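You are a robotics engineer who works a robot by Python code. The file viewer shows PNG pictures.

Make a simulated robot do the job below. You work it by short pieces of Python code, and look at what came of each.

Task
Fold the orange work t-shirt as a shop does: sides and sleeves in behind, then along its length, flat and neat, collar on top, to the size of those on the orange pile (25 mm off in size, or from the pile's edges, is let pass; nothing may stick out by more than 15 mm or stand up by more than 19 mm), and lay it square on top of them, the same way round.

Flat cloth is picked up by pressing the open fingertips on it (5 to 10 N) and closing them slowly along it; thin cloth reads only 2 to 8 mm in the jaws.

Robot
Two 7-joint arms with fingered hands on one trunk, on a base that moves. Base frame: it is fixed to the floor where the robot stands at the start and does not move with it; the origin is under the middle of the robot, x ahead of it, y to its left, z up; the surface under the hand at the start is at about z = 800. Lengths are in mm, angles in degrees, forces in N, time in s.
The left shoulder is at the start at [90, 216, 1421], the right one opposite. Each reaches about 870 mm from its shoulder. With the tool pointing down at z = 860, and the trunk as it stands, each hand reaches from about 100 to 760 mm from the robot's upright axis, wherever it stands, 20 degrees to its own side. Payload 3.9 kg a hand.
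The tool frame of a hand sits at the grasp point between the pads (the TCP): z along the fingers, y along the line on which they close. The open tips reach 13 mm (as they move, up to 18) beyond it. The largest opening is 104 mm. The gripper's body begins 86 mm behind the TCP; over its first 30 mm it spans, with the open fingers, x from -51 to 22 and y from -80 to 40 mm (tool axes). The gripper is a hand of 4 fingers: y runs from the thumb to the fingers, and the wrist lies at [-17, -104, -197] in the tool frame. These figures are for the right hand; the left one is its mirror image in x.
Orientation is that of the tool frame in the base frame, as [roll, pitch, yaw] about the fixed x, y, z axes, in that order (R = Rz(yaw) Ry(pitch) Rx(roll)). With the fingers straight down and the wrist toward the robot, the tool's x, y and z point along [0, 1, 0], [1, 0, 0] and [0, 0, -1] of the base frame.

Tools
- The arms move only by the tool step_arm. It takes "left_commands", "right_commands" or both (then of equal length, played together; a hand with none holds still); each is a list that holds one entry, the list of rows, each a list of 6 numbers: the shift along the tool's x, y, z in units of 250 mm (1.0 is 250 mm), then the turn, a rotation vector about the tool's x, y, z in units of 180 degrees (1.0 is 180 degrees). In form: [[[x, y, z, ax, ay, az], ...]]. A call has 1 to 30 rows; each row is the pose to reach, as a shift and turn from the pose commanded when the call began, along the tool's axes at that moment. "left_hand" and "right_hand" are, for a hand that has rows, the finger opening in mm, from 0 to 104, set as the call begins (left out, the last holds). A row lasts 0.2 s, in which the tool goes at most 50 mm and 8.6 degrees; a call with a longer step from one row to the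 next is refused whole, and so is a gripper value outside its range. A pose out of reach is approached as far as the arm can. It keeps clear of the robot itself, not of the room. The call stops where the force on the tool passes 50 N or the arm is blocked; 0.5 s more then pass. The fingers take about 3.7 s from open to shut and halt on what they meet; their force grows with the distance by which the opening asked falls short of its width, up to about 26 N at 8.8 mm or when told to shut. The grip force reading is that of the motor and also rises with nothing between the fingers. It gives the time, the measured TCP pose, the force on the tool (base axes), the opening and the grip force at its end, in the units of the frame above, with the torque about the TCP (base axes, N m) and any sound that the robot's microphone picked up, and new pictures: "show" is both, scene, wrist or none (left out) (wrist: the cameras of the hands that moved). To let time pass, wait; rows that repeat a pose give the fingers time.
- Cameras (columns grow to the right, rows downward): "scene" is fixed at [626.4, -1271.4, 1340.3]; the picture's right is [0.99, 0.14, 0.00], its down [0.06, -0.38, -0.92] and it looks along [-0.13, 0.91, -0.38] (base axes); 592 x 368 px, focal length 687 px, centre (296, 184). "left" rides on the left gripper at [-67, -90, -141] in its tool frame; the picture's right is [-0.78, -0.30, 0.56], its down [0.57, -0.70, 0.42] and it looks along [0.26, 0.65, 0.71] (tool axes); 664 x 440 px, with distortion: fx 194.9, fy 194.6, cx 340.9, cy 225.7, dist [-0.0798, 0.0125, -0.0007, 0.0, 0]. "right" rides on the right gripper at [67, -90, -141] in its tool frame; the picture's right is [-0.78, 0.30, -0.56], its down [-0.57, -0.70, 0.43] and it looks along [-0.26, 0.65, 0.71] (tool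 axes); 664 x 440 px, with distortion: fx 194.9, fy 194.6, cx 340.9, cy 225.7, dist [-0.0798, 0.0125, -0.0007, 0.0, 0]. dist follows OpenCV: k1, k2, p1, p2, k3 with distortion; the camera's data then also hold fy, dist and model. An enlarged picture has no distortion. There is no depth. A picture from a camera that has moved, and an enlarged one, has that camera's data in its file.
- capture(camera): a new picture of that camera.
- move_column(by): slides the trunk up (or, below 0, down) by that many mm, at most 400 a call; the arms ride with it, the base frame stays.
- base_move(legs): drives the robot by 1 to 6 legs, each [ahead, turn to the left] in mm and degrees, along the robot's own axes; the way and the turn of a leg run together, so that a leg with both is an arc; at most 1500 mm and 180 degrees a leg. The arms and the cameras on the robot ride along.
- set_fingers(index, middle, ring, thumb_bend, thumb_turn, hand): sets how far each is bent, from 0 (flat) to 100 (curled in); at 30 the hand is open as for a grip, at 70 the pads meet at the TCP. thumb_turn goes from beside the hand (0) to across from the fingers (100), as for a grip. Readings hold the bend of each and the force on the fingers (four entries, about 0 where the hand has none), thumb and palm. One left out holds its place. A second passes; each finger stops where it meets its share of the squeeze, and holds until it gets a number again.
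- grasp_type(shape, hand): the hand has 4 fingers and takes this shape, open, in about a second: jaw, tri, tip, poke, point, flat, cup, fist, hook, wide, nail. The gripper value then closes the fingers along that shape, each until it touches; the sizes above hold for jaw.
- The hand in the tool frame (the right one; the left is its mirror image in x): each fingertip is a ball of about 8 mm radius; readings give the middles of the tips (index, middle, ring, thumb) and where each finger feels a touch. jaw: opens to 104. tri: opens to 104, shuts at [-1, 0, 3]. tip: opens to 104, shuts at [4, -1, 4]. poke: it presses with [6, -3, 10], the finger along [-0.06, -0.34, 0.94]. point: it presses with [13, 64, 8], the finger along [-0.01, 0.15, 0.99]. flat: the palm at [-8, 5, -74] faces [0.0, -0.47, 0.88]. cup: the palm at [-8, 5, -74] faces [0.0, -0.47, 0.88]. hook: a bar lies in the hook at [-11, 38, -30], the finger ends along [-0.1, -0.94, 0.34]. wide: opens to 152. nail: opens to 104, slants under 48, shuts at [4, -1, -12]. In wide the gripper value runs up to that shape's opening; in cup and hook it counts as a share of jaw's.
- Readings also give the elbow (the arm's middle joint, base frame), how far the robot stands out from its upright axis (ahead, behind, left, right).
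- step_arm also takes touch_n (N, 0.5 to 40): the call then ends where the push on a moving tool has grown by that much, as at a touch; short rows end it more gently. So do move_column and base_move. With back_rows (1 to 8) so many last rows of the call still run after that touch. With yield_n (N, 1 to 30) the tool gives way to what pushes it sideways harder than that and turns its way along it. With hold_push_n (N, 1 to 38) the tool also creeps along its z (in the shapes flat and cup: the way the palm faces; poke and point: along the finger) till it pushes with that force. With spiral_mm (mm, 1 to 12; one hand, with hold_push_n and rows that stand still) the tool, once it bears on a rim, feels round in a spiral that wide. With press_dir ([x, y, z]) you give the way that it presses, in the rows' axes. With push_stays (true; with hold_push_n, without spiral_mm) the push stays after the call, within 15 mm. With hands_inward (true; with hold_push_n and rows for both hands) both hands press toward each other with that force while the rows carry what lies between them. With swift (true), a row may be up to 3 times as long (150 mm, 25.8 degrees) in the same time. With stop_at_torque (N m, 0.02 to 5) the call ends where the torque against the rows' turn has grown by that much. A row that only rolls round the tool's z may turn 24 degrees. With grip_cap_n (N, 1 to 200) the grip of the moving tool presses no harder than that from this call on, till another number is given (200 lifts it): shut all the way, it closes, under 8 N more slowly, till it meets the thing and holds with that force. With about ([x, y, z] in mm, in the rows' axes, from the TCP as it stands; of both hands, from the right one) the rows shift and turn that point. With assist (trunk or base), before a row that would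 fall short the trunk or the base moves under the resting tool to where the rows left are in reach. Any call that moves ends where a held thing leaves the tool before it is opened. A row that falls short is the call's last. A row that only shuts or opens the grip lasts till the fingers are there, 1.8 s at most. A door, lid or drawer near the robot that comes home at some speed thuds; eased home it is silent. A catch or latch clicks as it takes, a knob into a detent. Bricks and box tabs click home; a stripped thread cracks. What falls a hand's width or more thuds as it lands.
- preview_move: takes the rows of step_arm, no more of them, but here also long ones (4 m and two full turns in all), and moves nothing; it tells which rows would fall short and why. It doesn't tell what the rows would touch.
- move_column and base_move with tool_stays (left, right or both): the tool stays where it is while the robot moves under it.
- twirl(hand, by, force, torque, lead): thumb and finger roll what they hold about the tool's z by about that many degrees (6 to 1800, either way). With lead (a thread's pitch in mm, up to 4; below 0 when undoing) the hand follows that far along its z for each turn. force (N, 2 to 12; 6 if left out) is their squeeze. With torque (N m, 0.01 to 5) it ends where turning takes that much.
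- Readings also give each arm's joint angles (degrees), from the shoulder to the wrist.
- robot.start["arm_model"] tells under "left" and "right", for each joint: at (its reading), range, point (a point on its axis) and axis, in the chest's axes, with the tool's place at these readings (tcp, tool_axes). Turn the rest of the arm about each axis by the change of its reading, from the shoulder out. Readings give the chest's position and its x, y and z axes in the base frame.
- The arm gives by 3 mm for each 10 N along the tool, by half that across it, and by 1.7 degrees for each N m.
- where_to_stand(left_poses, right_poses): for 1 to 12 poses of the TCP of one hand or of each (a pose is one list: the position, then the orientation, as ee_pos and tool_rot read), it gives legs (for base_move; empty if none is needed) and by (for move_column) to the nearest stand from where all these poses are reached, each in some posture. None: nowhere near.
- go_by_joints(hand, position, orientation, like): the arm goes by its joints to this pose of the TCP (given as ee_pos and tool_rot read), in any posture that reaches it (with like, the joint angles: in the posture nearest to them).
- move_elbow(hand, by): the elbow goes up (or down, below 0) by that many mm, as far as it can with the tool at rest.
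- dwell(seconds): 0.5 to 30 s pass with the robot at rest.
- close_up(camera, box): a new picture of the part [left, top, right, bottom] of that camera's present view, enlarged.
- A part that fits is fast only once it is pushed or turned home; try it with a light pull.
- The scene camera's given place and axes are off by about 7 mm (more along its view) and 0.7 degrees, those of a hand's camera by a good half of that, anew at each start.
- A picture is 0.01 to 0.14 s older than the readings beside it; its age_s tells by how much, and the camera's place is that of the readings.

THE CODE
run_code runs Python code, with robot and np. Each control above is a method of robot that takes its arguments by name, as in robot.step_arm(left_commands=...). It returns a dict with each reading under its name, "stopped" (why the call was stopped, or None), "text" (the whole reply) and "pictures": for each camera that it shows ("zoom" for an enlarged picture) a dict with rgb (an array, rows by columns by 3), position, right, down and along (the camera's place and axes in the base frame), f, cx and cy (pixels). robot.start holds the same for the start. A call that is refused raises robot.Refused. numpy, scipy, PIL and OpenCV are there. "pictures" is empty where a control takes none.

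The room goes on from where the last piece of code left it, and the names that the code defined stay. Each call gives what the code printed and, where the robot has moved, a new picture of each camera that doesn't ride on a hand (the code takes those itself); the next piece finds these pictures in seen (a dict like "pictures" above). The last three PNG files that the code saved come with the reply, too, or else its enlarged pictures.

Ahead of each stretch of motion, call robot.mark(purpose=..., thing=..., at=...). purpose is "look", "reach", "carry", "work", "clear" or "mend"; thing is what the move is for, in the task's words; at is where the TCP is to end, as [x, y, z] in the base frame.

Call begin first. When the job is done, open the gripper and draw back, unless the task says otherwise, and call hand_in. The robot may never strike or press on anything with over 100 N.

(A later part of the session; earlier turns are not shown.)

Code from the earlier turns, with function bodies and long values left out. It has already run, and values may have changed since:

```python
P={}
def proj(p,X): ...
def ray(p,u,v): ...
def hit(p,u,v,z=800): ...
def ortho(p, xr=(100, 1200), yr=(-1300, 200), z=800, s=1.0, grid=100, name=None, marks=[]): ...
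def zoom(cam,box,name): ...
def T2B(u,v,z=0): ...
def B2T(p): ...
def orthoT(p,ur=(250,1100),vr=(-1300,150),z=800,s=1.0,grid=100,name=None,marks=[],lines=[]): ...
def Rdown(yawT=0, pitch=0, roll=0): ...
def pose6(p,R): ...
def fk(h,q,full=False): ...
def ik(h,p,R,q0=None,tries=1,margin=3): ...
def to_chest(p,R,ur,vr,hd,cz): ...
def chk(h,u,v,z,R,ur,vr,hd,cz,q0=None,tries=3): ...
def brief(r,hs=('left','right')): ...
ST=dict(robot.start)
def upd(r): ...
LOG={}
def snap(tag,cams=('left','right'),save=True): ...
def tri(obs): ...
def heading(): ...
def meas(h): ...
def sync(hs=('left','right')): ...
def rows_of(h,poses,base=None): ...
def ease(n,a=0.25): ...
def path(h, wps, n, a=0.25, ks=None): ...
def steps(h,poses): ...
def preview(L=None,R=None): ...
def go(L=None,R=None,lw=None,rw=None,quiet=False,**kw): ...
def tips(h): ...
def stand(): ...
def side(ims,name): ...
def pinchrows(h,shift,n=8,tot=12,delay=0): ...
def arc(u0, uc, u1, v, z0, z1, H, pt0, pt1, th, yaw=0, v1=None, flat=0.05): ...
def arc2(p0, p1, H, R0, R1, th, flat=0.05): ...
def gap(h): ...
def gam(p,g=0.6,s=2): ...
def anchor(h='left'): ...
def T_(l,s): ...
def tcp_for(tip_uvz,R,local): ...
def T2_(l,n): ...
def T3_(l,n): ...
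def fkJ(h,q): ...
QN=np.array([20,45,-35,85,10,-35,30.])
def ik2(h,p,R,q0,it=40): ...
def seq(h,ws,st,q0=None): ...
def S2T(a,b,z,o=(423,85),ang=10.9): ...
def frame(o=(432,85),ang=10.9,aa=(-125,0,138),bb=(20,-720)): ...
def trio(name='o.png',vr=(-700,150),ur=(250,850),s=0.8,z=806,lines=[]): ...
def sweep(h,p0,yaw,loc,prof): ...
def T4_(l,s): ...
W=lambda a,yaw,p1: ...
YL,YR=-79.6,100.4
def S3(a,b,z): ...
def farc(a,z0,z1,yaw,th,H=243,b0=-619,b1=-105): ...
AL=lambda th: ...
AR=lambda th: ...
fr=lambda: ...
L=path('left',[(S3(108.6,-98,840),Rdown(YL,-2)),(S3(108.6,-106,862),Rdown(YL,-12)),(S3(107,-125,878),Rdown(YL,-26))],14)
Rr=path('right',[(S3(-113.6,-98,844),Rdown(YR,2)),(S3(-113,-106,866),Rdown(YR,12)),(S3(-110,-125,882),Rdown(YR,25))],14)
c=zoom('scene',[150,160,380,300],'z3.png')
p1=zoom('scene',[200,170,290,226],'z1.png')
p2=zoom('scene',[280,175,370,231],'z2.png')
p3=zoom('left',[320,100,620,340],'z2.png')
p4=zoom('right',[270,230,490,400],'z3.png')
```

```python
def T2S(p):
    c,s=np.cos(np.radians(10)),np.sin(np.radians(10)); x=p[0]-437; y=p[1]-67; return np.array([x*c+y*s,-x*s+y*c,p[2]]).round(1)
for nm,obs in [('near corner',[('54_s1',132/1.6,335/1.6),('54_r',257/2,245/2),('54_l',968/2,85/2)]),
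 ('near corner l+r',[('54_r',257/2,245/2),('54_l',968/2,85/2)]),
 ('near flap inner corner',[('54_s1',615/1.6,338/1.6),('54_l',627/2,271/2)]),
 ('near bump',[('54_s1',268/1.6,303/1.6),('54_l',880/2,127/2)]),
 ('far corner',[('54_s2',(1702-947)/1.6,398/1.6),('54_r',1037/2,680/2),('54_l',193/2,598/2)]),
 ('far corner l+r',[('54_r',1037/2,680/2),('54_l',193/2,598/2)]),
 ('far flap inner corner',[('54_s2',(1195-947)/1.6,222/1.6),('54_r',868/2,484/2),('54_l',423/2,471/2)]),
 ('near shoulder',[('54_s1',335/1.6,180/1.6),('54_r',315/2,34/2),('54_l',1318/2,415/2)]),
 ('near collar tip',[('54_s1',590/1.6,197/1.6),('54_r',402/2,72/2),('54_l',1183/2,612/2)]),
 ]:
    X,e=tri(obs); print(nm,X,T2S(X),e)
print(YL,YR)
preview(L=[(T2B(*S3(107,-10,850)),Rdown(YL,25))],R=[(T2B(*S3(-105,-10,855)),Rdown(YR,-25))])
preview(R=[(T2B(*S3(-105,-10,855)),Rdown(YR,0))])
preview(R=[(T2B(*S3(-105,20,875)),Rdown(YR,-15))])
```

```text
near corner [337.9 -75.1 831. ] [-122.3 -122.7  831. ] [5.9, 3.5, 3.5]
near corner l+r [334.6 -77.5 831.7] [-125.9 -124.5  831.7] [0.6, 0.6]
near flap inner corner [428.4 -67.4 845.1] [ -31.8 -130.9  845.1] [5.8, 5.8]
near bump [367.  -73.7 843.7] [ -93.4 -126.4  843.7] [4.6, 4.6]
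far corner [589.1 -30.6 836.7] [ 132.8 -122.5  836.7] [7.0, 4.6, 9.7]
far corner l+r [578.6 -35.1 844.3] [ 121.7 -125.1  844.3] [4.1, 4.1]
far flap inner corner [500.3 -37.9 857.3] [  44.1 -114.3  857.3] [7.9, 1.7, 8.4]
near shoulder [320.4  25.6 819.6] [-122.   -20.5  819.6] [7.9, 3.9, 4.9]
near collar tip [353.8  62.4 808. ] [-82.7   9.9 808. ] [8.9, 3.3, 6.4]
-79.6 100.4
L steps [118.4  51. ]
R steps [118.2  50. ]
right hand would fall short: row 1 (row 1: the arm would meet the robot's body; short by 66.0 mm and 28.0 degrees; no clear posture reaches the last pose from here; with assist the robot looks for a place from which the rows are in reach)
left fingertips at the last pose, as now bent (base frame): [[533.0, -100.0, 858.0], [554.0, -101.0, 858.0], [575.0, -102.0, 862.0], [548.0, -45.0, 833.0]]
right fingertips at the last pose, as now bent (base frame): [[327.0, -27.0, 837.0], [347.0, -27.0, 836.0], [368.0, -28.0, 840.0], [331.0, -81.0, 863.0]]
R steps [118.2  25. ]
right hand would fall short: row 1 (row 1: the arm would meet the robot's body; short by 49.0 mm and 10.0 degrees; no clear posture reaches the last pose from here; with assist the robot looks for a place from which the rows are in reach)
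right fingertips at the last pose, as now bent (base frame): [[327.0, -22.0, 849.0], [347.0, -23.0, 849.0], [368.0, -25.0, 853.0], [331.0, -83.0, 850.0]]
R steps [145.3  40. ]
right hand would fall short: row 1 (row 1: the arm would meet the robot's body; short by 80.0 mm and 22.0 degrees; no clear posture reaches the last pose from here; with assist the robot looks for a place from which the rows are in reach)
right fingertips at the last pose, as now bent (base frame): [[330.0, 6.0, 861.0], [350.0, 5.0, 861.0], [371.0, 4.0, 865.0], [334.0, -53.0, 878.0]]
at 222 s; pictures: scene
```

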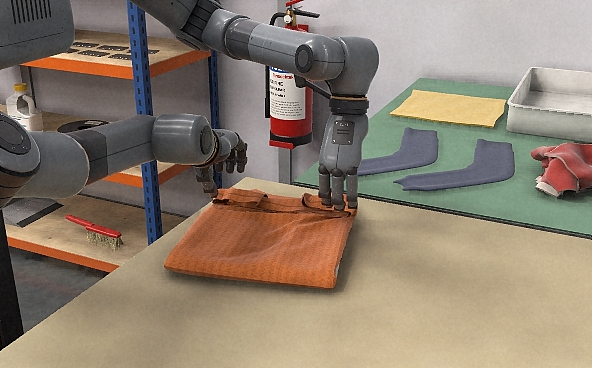

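```python
print(QN, stand())
qR=np.array(ST['right_joint angles']); qL=np.array(ST['left_joint angles'])
wsR=[(S3(-105,-125,845),Rdown(YR,25)),(S3(-105,-75,885),Rdown(YR,0)),(S3(-105,-15,850),Rdown(YR,-20)),(S3(-105,25,875),Rdown(YR,-20))]
wsL=[(S3(107,-125,845),Rdown(YL,-25)),(S3(107,-75,885),Rdown(YL,0)),(S3(107,-15,850),Rdown(YL,20)),(S3(107,25,875),Rdown(YL,20))]
for hd in (-1,14,24,34):
    print('hd',hd)
    for o in seq('right',wsR,(99,-385,hd,1292),qR): print('  R',o)
    for o in seq('left',wsL,(99,-385,hd,1292),qL): print('  L',o)
print({k:(v['range'] if isinstance(v,dict) and 'range' in v else None) for k,v in robot.start['arm_model']['right'].items()} if isinstance(robot.start['arm_model']['right'],dict) else '')
print(robot.start['arm_model']['right'])
```

```text
[ 20.  45. -35.  85.  10. -35.  30.] (np.float64(99.7907269807792), np.float64(-384.5054756549607), np.float64(-1.0994781493760648), np.float64(1292.2))
hd -1
  R (0, [48, 5, -97, 86, 44, -12, 2], [286.0, -188.0, -201.0], [302.0, 144.0, -313.0])
  R (0, [55, -16, -87, 75, 50, -49, 2], [273.0, -84.0, -168.0], [278.0, 265.0, -211.0])
  R (193, [80, -18, -105, 65, 76, -51, 23], [305.0, -49.0, -82.0], [326.0, 264.0, -243.0])
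  R (233, [85, -18, -102, 63, 76, -52, 28], [309.0, -42.0, -61.0], [346.0, 278.0, -205.0])
  L (0, [9, 56, -26, 103, 63, -77, -52], [136.0, 453.0, -166.0], [473.0, 370.0, -225.0])
  L (0, [0, 59, -4, 94, 95, -79, -77], [100.0, 470.0, -151.0], [445.0, 510.0, -210.0])
  L (0, [11, 45, 12, 58, 96, -100, -103], [149.0, 431.0, -189.0], [422.0, 629.0, -293.0])
  L (0, [15, 46, 20, 52, 89, -108, -105], [167.0, 433.0, -178.0], [414.0, 668.0, -268.0])
hd 14
  R (0, [34, 18, -85, 96, 28, -18, 7], [243.0, -269.0, -233.0], [329.0, 61.0, -313.0])
  R (0, [49, 0, -82, 88, 39, -53, 12], [289.0, -163.0, -193.0], [337.0, 184.0, -211.0])
  R (50, [62, -18, -84, 60, 53, -60, 12], [283.0, -67.0, -141.0], [360.0, 270.0, -212.0])
  R (96, [70, -18, -84, 57, 58, -58, 16], [296.0, -58.0, -112.0], [381.0, 277.0, -182.0])
  L (0, [30, 41, -41, 90, 60, -81, -56], [236.0, 383.0, -183.0], [553.0, 235.0, -225.0])
  L (0, [25, 46, -23, 84, 88, -83, -77], [213.0, 413.0, -171.0], [562.0, 378.0, -210.0])
  L (0, [36, 33, 1, 40, 83, -102, -108], [270.0, 359.0, -170.0], [570.0, 498.0, -293.0])
  L (0, [45, 37, 1, 25, 81, -105, -115], [299.0, 364.0, -129.0], [573.0, 538.0, -268.0])
hd 24
  R (0, [24, 26, -78, 102, 19, -19, 11], [203.0, -313.0, -244.0], [335.0, 3.0, -313.0])
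  R (0, [43, 10, -77, 96, 33, -56, 16], [281.0, -218.0, -208.0], [364.0, 123.0, -211.0])
  R (0, [57, -18, -77, 55, 49, -65, 8], [276.0, -71.0, -155.0], [396.0, 252.0, -222.0])
  R (33, [86, -18, -101, 52, 87, -47, 18], [309.0, -41.0, -56.0], [415.0, 265.0, -196.0])
  L (0, [41, 29, -49, 79, 59, -82, -60], [286.0, 316.0, -181.0], [585.0, 136.0, -225.0])
  L (0, [38, 34, -30, 72, 83, -86, -80], [276.0, 349.0, -171.0], [619.0, 274.0, -210.0])
  L (13, [51, 26, -18, 25, 91, -96, -113], [327.0, 303.0, -132.0], [634.0, 388.0, -285.0])
  L (19, [53, 30, -17, 25, 91, -99, -113], [329.0, 319.0, -119.0], [636.0, 424.0, -256.0])
hd 34
  R (0, [15, 32, -70, 107, 10, -20, 16], [157.0, -350.0, -247.0], [330.0, -55.0, -313.0])
  R (0, [37, 19, -72, 104, 28, -58, 20], [263.0, -272.0, -218.0], [380.0, 57.0, -211.0])
  R (0, [50, -5, -72, 69, 41, -70, 14], [289.0, -138.0, -183.0], [434.0, 180.0, -222.0])
  R (0, [55, -14, -66, 57, 42, -70, 9], [284.0, -91.0, -162.0], [450.0, 216.0, -197.0])
  L (0, [50, 14, -54, 64, 60, -80, -65], [318.0, 235.0, -167.0], [600.0, 32.0, -225.0])
  L (0, [49, 16, -28, 55, 73, -90, -87], [320.0, 251.0, -163.0], [657.0, 163.0, -210.0])
  L (36, [57, 18, -25, 25, 91, -92, -111], [343.0, 251.0, -125.0], [664.0, 270.0, -271.0])
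  L (42, [58, 21, -24, 25, 91, -95, -111], [347.0, 266.0, -112.0], [672.0, 304.0, -244.0])
{'at': None, 'range': None, 'point': None, 'axis': None, 'slides': None, 'tcp': None, 'tool_axes': None}
{'at': [-49.14, 83.25, 6.55, 122.32, 36.33, -24.84, 45.1], 'range': [[-66.0, 170.0], [-23.0, 147.0], [-147.0, 147.0], [2.0, 144.0], [-164.0, 164.0], [-115.0, 115.0], [-172.0, 172.0]], 'point': [[69.8, -153.3, 0.1], [54.3, -220.7, 6.9], [27.6, -303.2, 8.4], [-12.8, -503.2, -7.3], [76.2, -498.3, -76.9], [292.1, -471.8, -177.9], [325.1, -471.7, -221.9]], 'axis': [[0.0, -0.9553, 0.2957], [-0.6543, 0.2236, 0.7224], [-0.3068, -0.9516, 0.0167], [0.612, -0.1838, 0.7692], [0.78, 0.3007, -0.5487], [0.5703, -0.7025, 0.4257], [0.5997, 0.0019, -0.8002]], 'slides': [False, False, False, False, False, False, False], 'tcp': [395.9, -454.8, -374.7], 'tool_axes': [[-0.005, 1.0, -0.0013], [1.0, 0.0049, -0.0026], [-0.0026, -0.0013, -1.0]]}
at 222 s; pictures: none, as the robot has not moved
```

```python
def arcpose(st,d,H):
    u,v,h,cz=st; th=np.radians(H)
    dx,dy=(d,0) if abs(H)<1e-6 else (d*np.sin(th)/th,d*(1-np.cos(th))/th)
    c,s=np.cos(np.radians(h)),np.sin(np.radians(h)); return (u+dx*c-dy*s,v+dx*s+dy*c,h+H,cz)
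wsR=[(S3(-85,-125,845),Rdown(YR,30)),(S3(-85,-75,880),Rdown(YR,5)),(S3(-85,-10,845),Rdown(YR,-20)),(S3(-85,30,865),Rdown(YR,-15))]
wsL=[(S3(90,-125,845),Rdown(YL,-30)),(S3(90,-75,880),Rdown(YL,0)),(S3(90,-10,840),Rdown(YL,22)),(S3(90,30,865),Rdown(YL,15))]
for d in (50,85):
  for H in (24,30,36):
    st=arcpose(stand(),d,H); print(d,H,np.round(st))
    print('  R',[(o[0],o[1]) for o in seq('right',wsR,st,qR)][2:])
    print('  L',[(o[0],o[1]) for o in seq('left',wsL,st,qL)][2:])
```

```text
50 24 [ 149. -375.   23. 1292.]
  R [(1, [73, -18, -95, 58, 68, -53, 20]), (29, [84, -18, -102, 58, 78, -43, 26])]
  L [(0, [31, 29, -4, 51, 86, -103, -105]), (0, [31, 34, -6, 57, 85, -103, -101])]
50 30 [ 148. -373.   29. 1292.]
  R [(0, [49, -14, -74, 63, 39, -69, 12]), (0, [53, -18, -72, 57, 40, -64, 12])]
  L [(0, [42, 22, -7, 39, 81, -103, -109]), (0, [40, 27, -10, 48, 81, -103, -105])]
50 36 [ 147. -370.   35. 1292.]
  R [(0, [46, -6, -71, 72, 36, -72, 16]), (0, [47, -11, -68, 66, 34, -68, 14])]
  L [(7, [53, 18, -22, 25, 90, -98, -115]), (0, [54, 19, -13, 28, 77, -101, -112])]
85 24 [ 183. -369.   23. 1292.]
  R [(3, [72, -18, -96, 63, 64, -54, 26]), (42, [84, -18, -103, 62, 74, -44, 33])]
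  L [(0, [22, 35, -9, 64, 95, -99, -101]), (0, [22, 39, -7, 69, 91, -101, -98])]
85 30 [ 181. -364.   29. 1292.]
  R [(0, [44, -16, -74, 66, 33, -72, 14]), (0, [52, -18, -76, 62, 38, -65, 17])]
  L [(0, [30, 26, -9, 57, 86, -103, -103]), (0, [30, 31, -9, 63, 84, -103, -99])]
85 36 [ 180. -360.   35. 1292.]
  R [(0, [41, -8, -71, 74, 30, -75, 17]), (0, [43, -13, -69, 69, 29, -71, 16])]
  L [(0, [39, 19, -12, 47, 82, -103, -106]), (0, [39, 24, -14, 54, 82, -103, -102])]
at 222 s; pictures: none, as the robot has not moved
```

```python
robot.mark(purpose='reach',thing='turned-back hem of the orange t-shirt',at=[float(x) for x in T2B(*S3(-85,-125,845))])
r=upd(robot.base_move(legs=[[60,31.5]],tool_stays='both')); brief(r); sync(); print(stand()); print(r['text'][:300])
snap('57',save=False)
side([gam(P['left'],0.8,1.5),gam(P['right'],0.8,1.5)],'a.png')
preview(L=[(T2B(*w[0]),w[1]) for w in wsL],R=[(T2B(*w[0]),w[1]) for w in wsR])
```

```text
t 227.3 stopped None robot [52.5, -399.7, 15.3] chest z 1292.2
  left uvz [561.2 -34.5 876.7] rot [-153.8, 0.0, -4.6] F [0.4, -0.2, 0.1] w 43.3 g 0.2 q [37.3, 27.1, -48.8, 92.6, 54.7, -89.4, -54.9]
  right uvz [347.7 -73.8 879.7] rot [155.0, 0.1, 175.5] F [0.7, 0.0, -0.4] w 44.1 g 0.2 q [9.1, 28.3, -72.7, 115.0, 4.0, -28.8, 14.0]
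(np.float64(156.0338575659478), np.float64(-369.53215731934546), np.float64(30.809399972387748), np.float64(1292.2))
t: 227.3
left_ee_pos: [531.9, -182.3, 876.7]
left_tool_rot: [-153.8, 0.0, -4.6]
left_wrist_force: [0.4, -0.2, 0.1]
left_wrist_torque: [0.02, 0.06, 0.0]
left_width: 43.3
left_grip_force: 0.2
left_shape: jaw
left_bend: [53.0, 53.0, 53.0, 53.0, 100.0]
left_finger forces: [0.0, 0.1, 0.0, 0.0, 0.1, 0.0]

L steps [76.3 30. ]
R steps [73.8 25. ]
every row is in reach
left fingertips at the last pose, as now bent (base frame): [[519.0, -59.0, 869.0], [540.0, -61.0, 869.0], [561.0, -62.0, 873.0], [534.0, -1.0, 854.0]]
right fingertips at the last pose, as now bent (base frame): [[350.0, 14.0, 854.0], [370.0, 13.0, 853.0], [391.0, 13.0, 857.0], [354.0, -44.0, 870.0]]
at 227 s; pictures: scene, a.png
```

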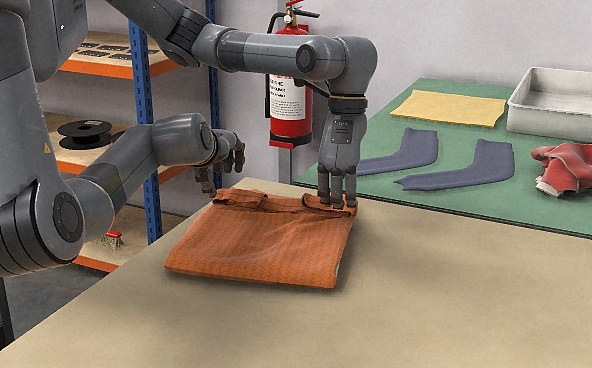

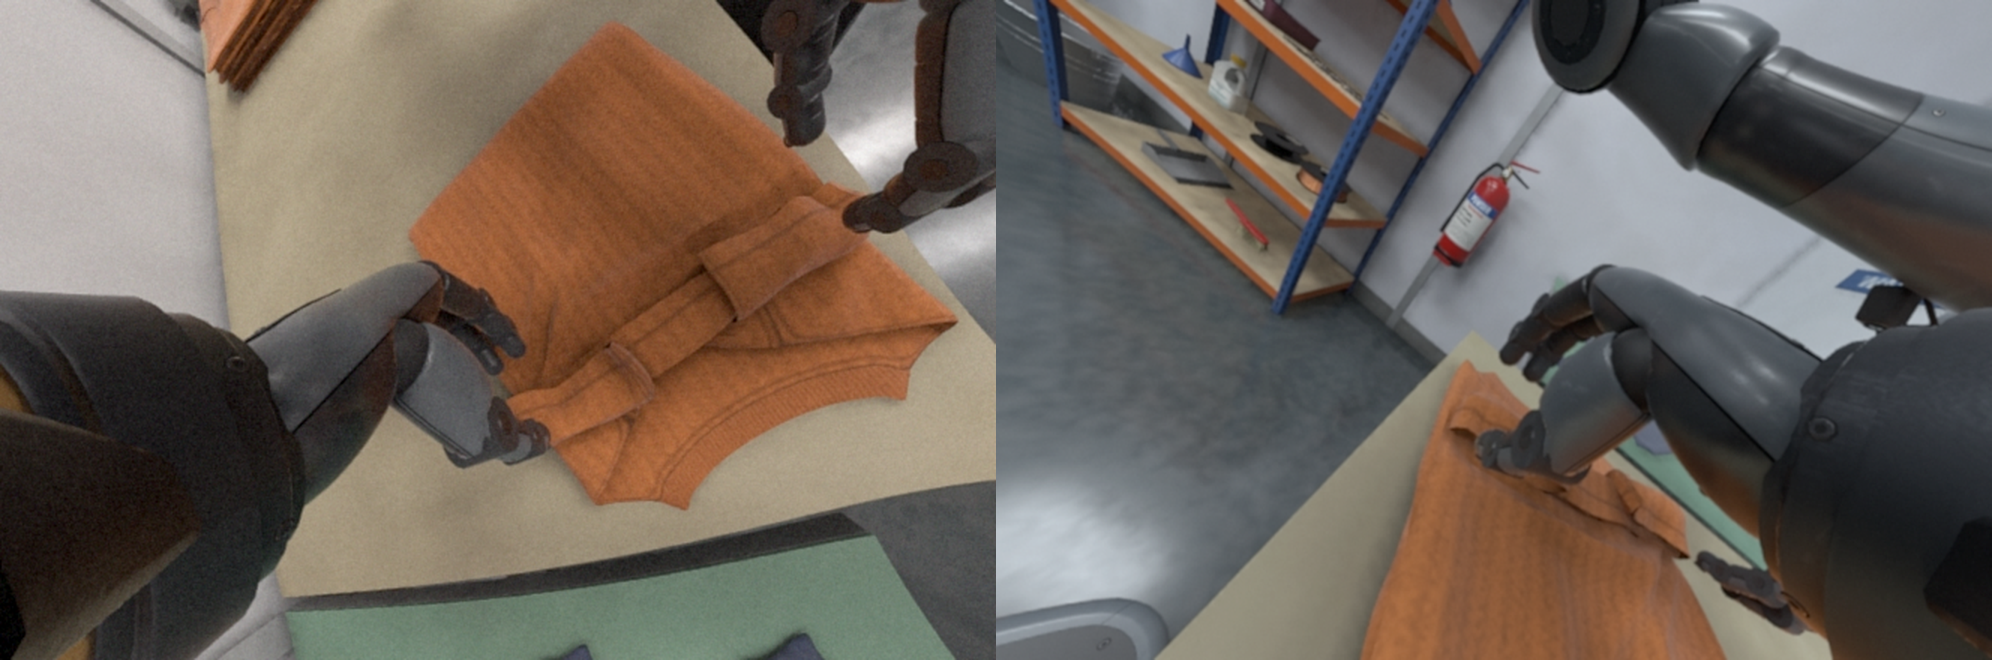

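```python
TH_L=(0,-31,3)
RL=Rdown(YL,-33); RR=Rdown(YR,33)
pl1=tcp_for(S3(96,-146,846),RL,(0,30,4)); pl2=tcp_for(S3(96,-143,825),RL,(0,30,4))
pr1=tcp_for(S3(-103,-150,852),RR,TH_L); pr2=tcp_for(S3(-103,-147,830),RR,TH_L)
L=path('left',[(pl1,RL),(pl2,RL)],7); R=path('right',[(pr1,RR),(pr2,RR)],7)
r=go(L+[L[-1]],R+[R[-1]])
print([T2S(t) for t in tips('left')],[T2S(t) for t in tips('right')]); print(ST['left_finger forces'],ST['right_finger forces'])
snap('58',save=False)
p1=zoom('scene',[195,165,285,221],'z1.png'); p2=zoom('scene',[280,175,370,231],'z2.png')
side([gam(p1,0.7,1.6),gam(p2,0.7,1.6)],'z1.png')
p3=zoom('left',[270,170,420,310],'z2.png'); p4=zoom('right',[270,230,420,350],'z2.png'); side([gam(p3,0.7,1.4),gam(p4,0.7,1.4)],'z2.png')
side([gam(P['left'],0.8,1.5),gam(P['right'],0.8,1.5)],'a.png')
```

```text
t 229.1 stopped None robot [52.5, -399.7, 15.3] chest z 1292.2
  left uvz [551.7 -34.9 844.6] rot [-147.0, 0.0, -5.2] F [0.6, -0.4, 0.8] w 43.3 g 0.2 q [36.9, 25.9, -54.8, 90.4, 47.9, -87.7, -52.6]
  right uvz [356.4 -72.2 849.5] rot [147.0, 0.1, 175.3] F [1.2, -0.6, -0.2] w 44.1 g 0.0 q [4.9, 27.9, -70.8, 106.5, 3.1, -11.8, 10.8]
  >> ["left joints allow a turn about the tool's z of: [140.0, -80.0]", "right joints allow a turn about the tool's z of: [40.0, -80.0]"]
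[array([  85.6, -142.7,  824.7]), array([ 106.2, -142.6,  824.9]), array([ 127. , -145.4,  828.4]), array([ 95. , -92.6, 858.7])] [array([-113.6,  -96.3,  862.6]), array([-93.3, -95.5, 862.3]), array([-72.5, -97.6, 867. ]), array([-103.2, -147.9,  830. ])]
[0.1, 0.0, 0.1, 0.2, 0.0, 0.0] [0.1, 0.0, 0.0, 0.0, 0.0, 0.1]
at 229 s; pictures: scene, z1.png, z2.png, a.png
```

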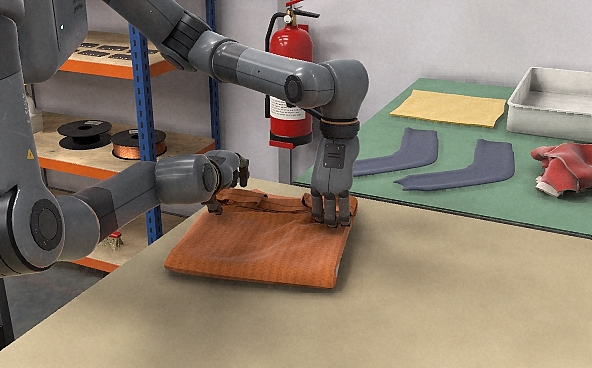

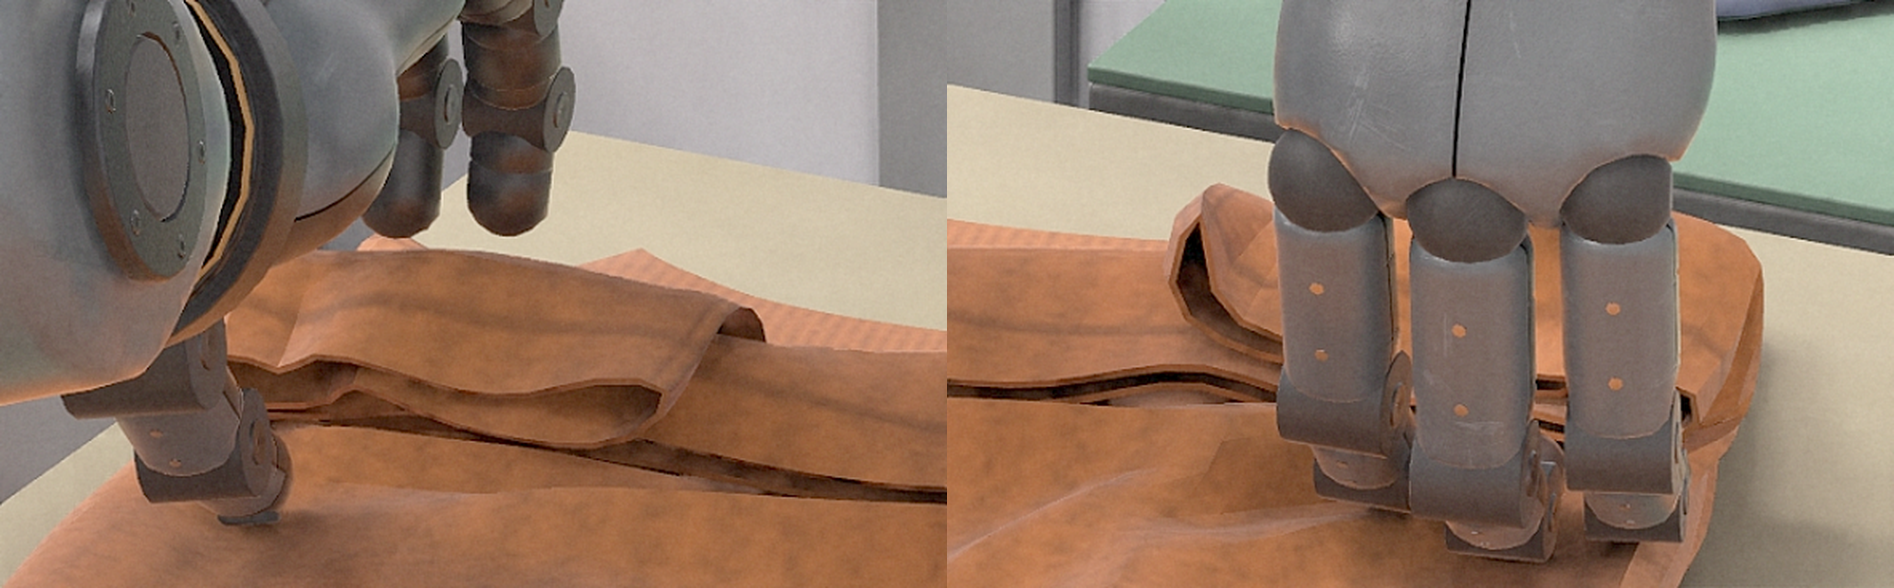

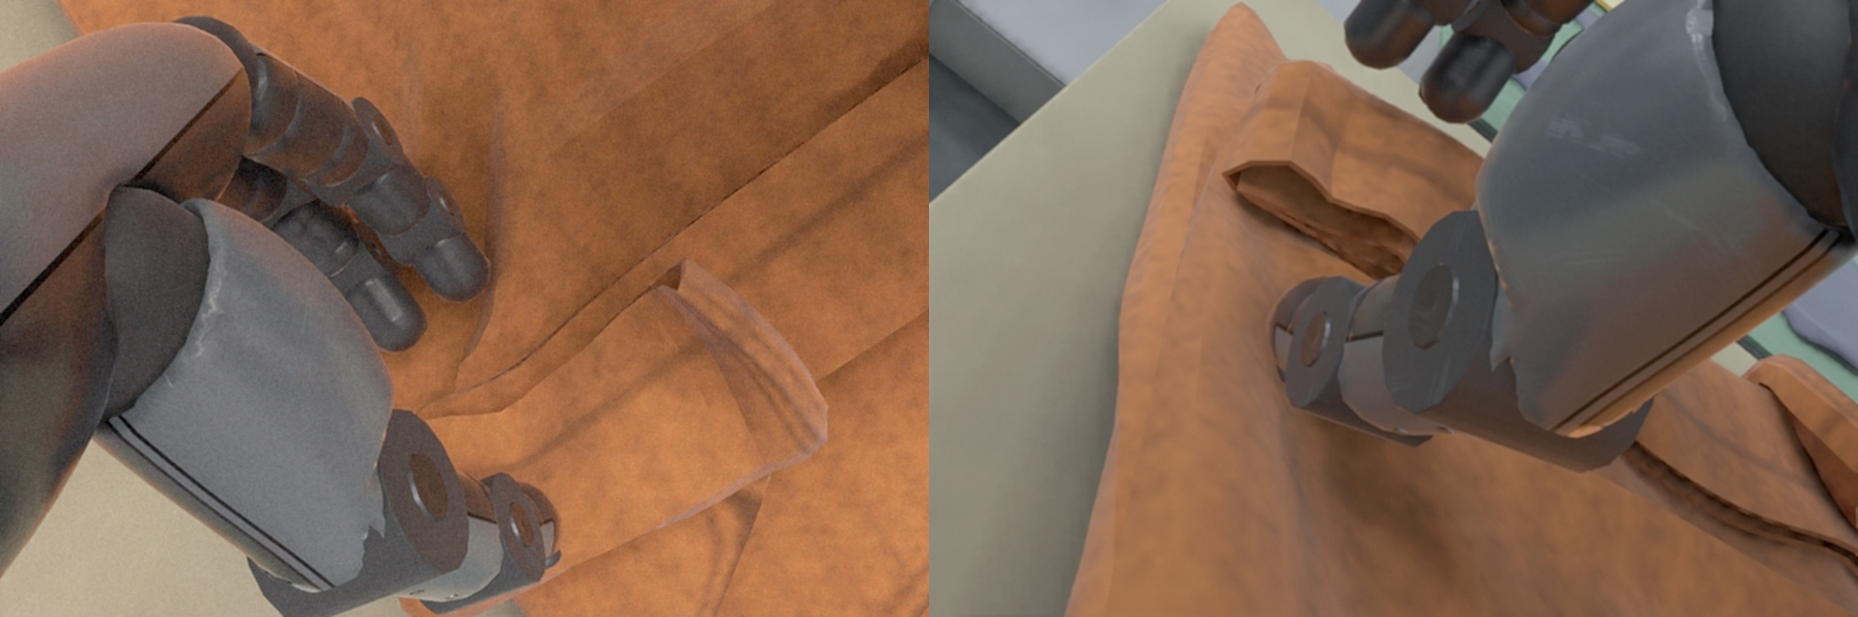

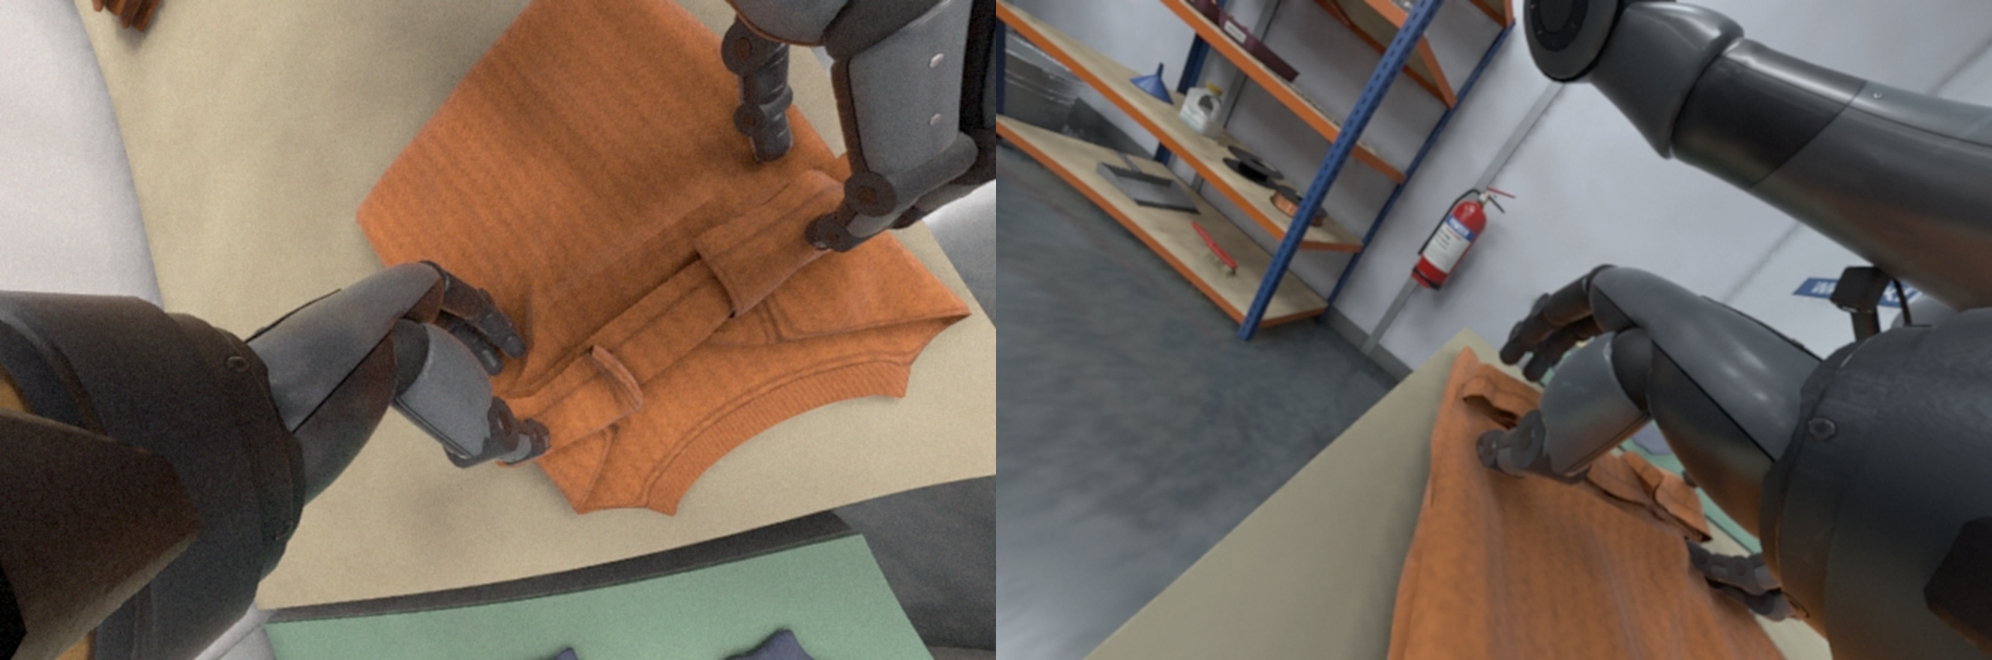

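```python
pl1=tcp_for(S3(96,-132,821.5),RL,(0,30,4)); pl2=tcp_for(S3(96,-110,822),RL,(0,30,4))
pr1=tcp_for(S3(-103,-135,827.5),RR,TH_L); pr2=tcp_for(S3(-103,-111,827),RR,TH_L)
L=path('left',[(pl1,RL),(pl2,RL)],7); R=path('right',[(pr1,RR),(pr2,RR)],7)
r=go(L,R)
print([T2S(t) for t in tips('left')],[T2S(t) for t in tips('right')]); print(ST['left_finger forces'],ST['right_finger forces'])
def look2(tag,sb1=[195,165,285,221],sb2=[280,175,370,231]):
    snap(tag,save=False)
    p1=zoom('scene',sb1,'z1.png'); p2=zoom('scene',sb2,'z2.png')
    side([gam(p1,0.7,1.6),gam(p2,0.7,1.6)],'z1.png')
    p3=zoom('left',[270,170,420,310],'z2.png'); p4=zoom('right',[270,230,420,350],'z2.png'); side([gam(p3,0.7,1.4),gam(p4,0.7,1.4)],'z2.png')
    side([gam(P['left'],0.8,1.5),gam(P['right'],0.8,1.5)],'a.png')
look2('59')
```

```text
t 230.9 stopped None robot [52.5, -399.7, 15.3] chest z 1292.2
  left uvz [546.8  -2.9 841.2] rot [-147.1, 0.0, -5.2] F [0.7, -0.8, 0.5] w 43.5 g 0.0 q [36.4, 28.7, -53.3, 89.6, 49.5, -86.5, -56.2]
  right uvz [350.8 -36.6 846.3] rot [147.1, 0.1, 175.2] F [0.9, -1.0, 0.0] w 43.0 g 0.1 q [7.5, 21.3, -71.0, 100.6, 3.6, -12.9, 10.6]
  >> ["left joints allow a turn about the tool's z of: [140.0, -80.0]", "right joints allow a turn about the tool's z of: [30.0, -80.0]"]
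[array([  86.3, -110.5,  821.3]), array([ 107. , -110.3,  821.6]), array([ 127.8, -113.1,  825.1]), array([ 95.7, -60.2, 855.3])] [array([-112.8,  -60.3,  859.3]), array([-92.6, -59.4, 859.1]), array([-71.8, -61.6, 863.8]), array([-102.5, -111.9,  826.8])]
[0.1, 0.1, 0.0, 0.0, 0.1, 0.1] [0.1, 0.1, 0.0, 0.0, 0.0, 0.0]
at 231 s; pictures: scene, z1.png, z2.png, a.png
```

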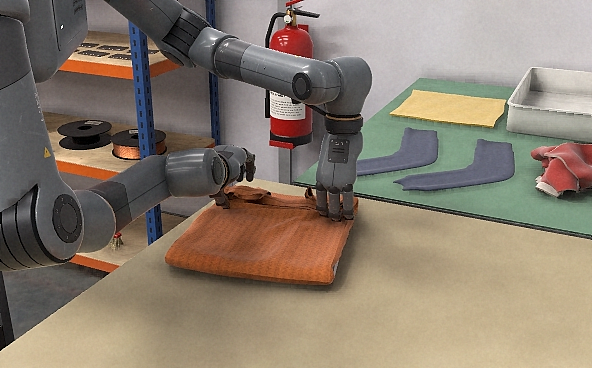

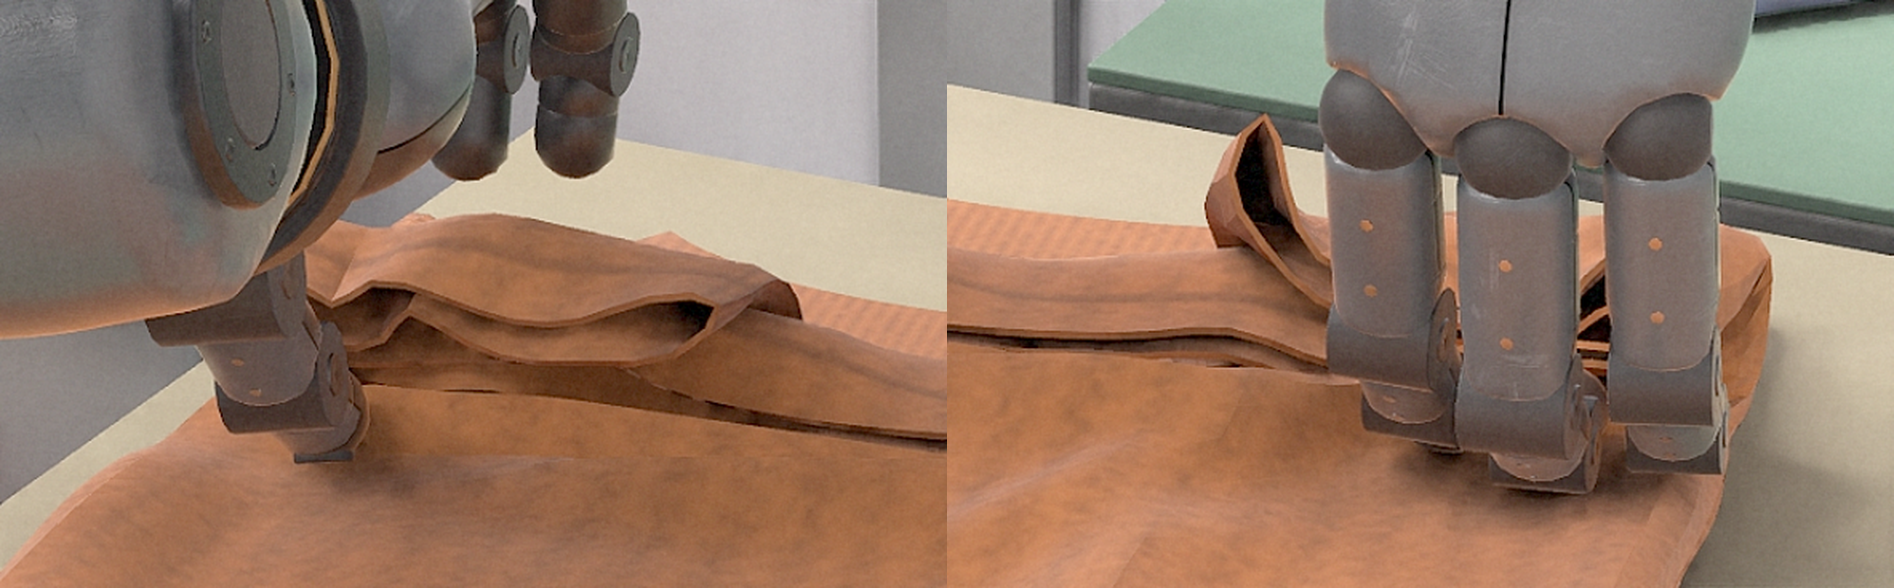

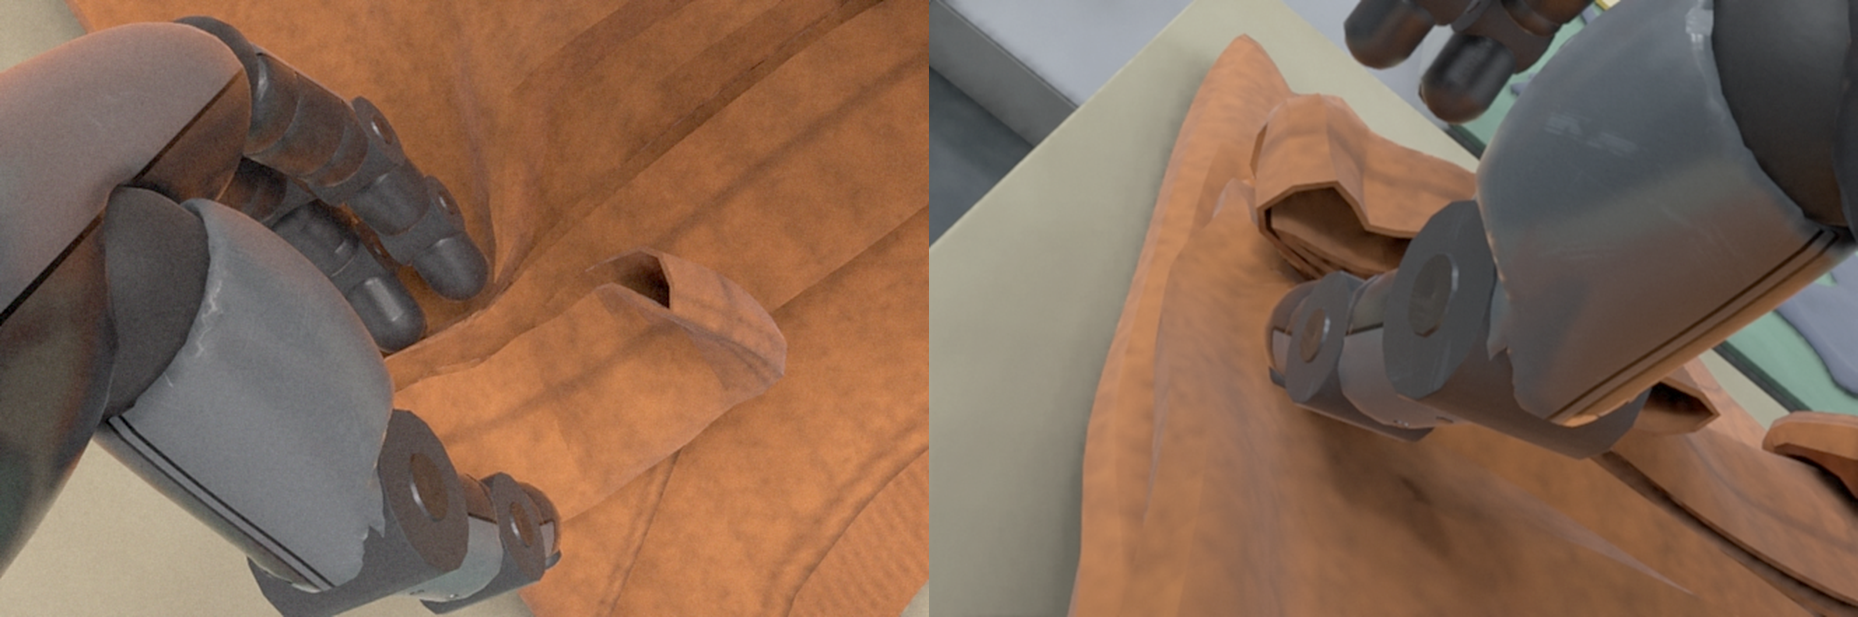

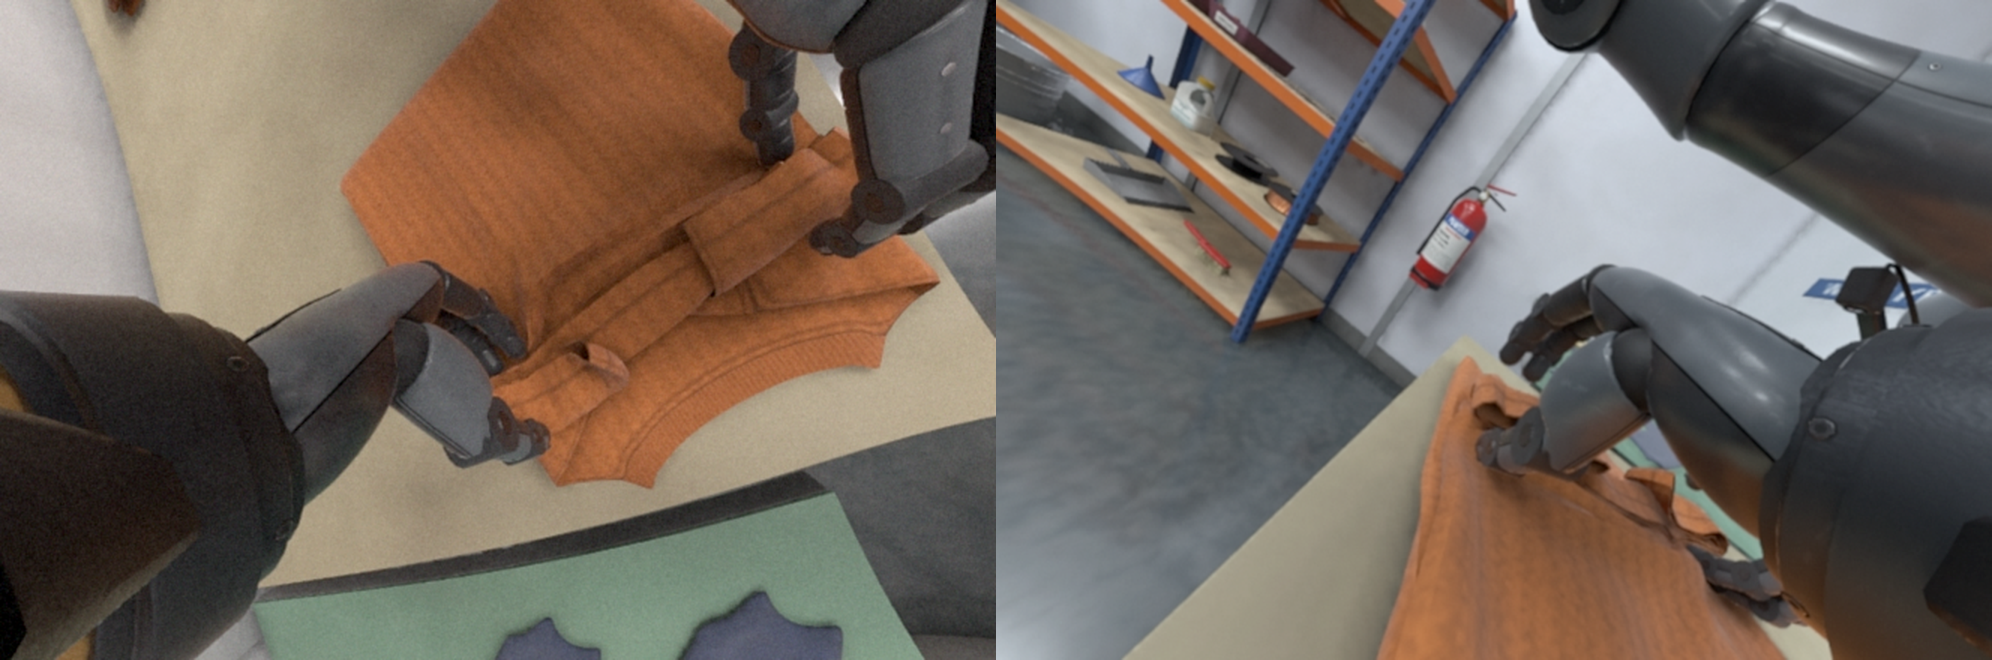

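```python
p3=zoom('left',[470,60,590,170],'z2.png'); p4=zoom('right',[430,310,530,410],'z2.png'); gam(p3,0.7,2).save('z1.png'); gam(p4,0.6,2).save('z2.png')
p5=zoom('right',[305,245,365,300],'z3.png'); gam(p5,0.6,2).save('z3.png')
LOG['60_l']=p3;LOG['60_r']=p4;LOG['60_r2']=p5
```

```text
at 231 s; pictures: z1.png, z2.png, z3.png
```

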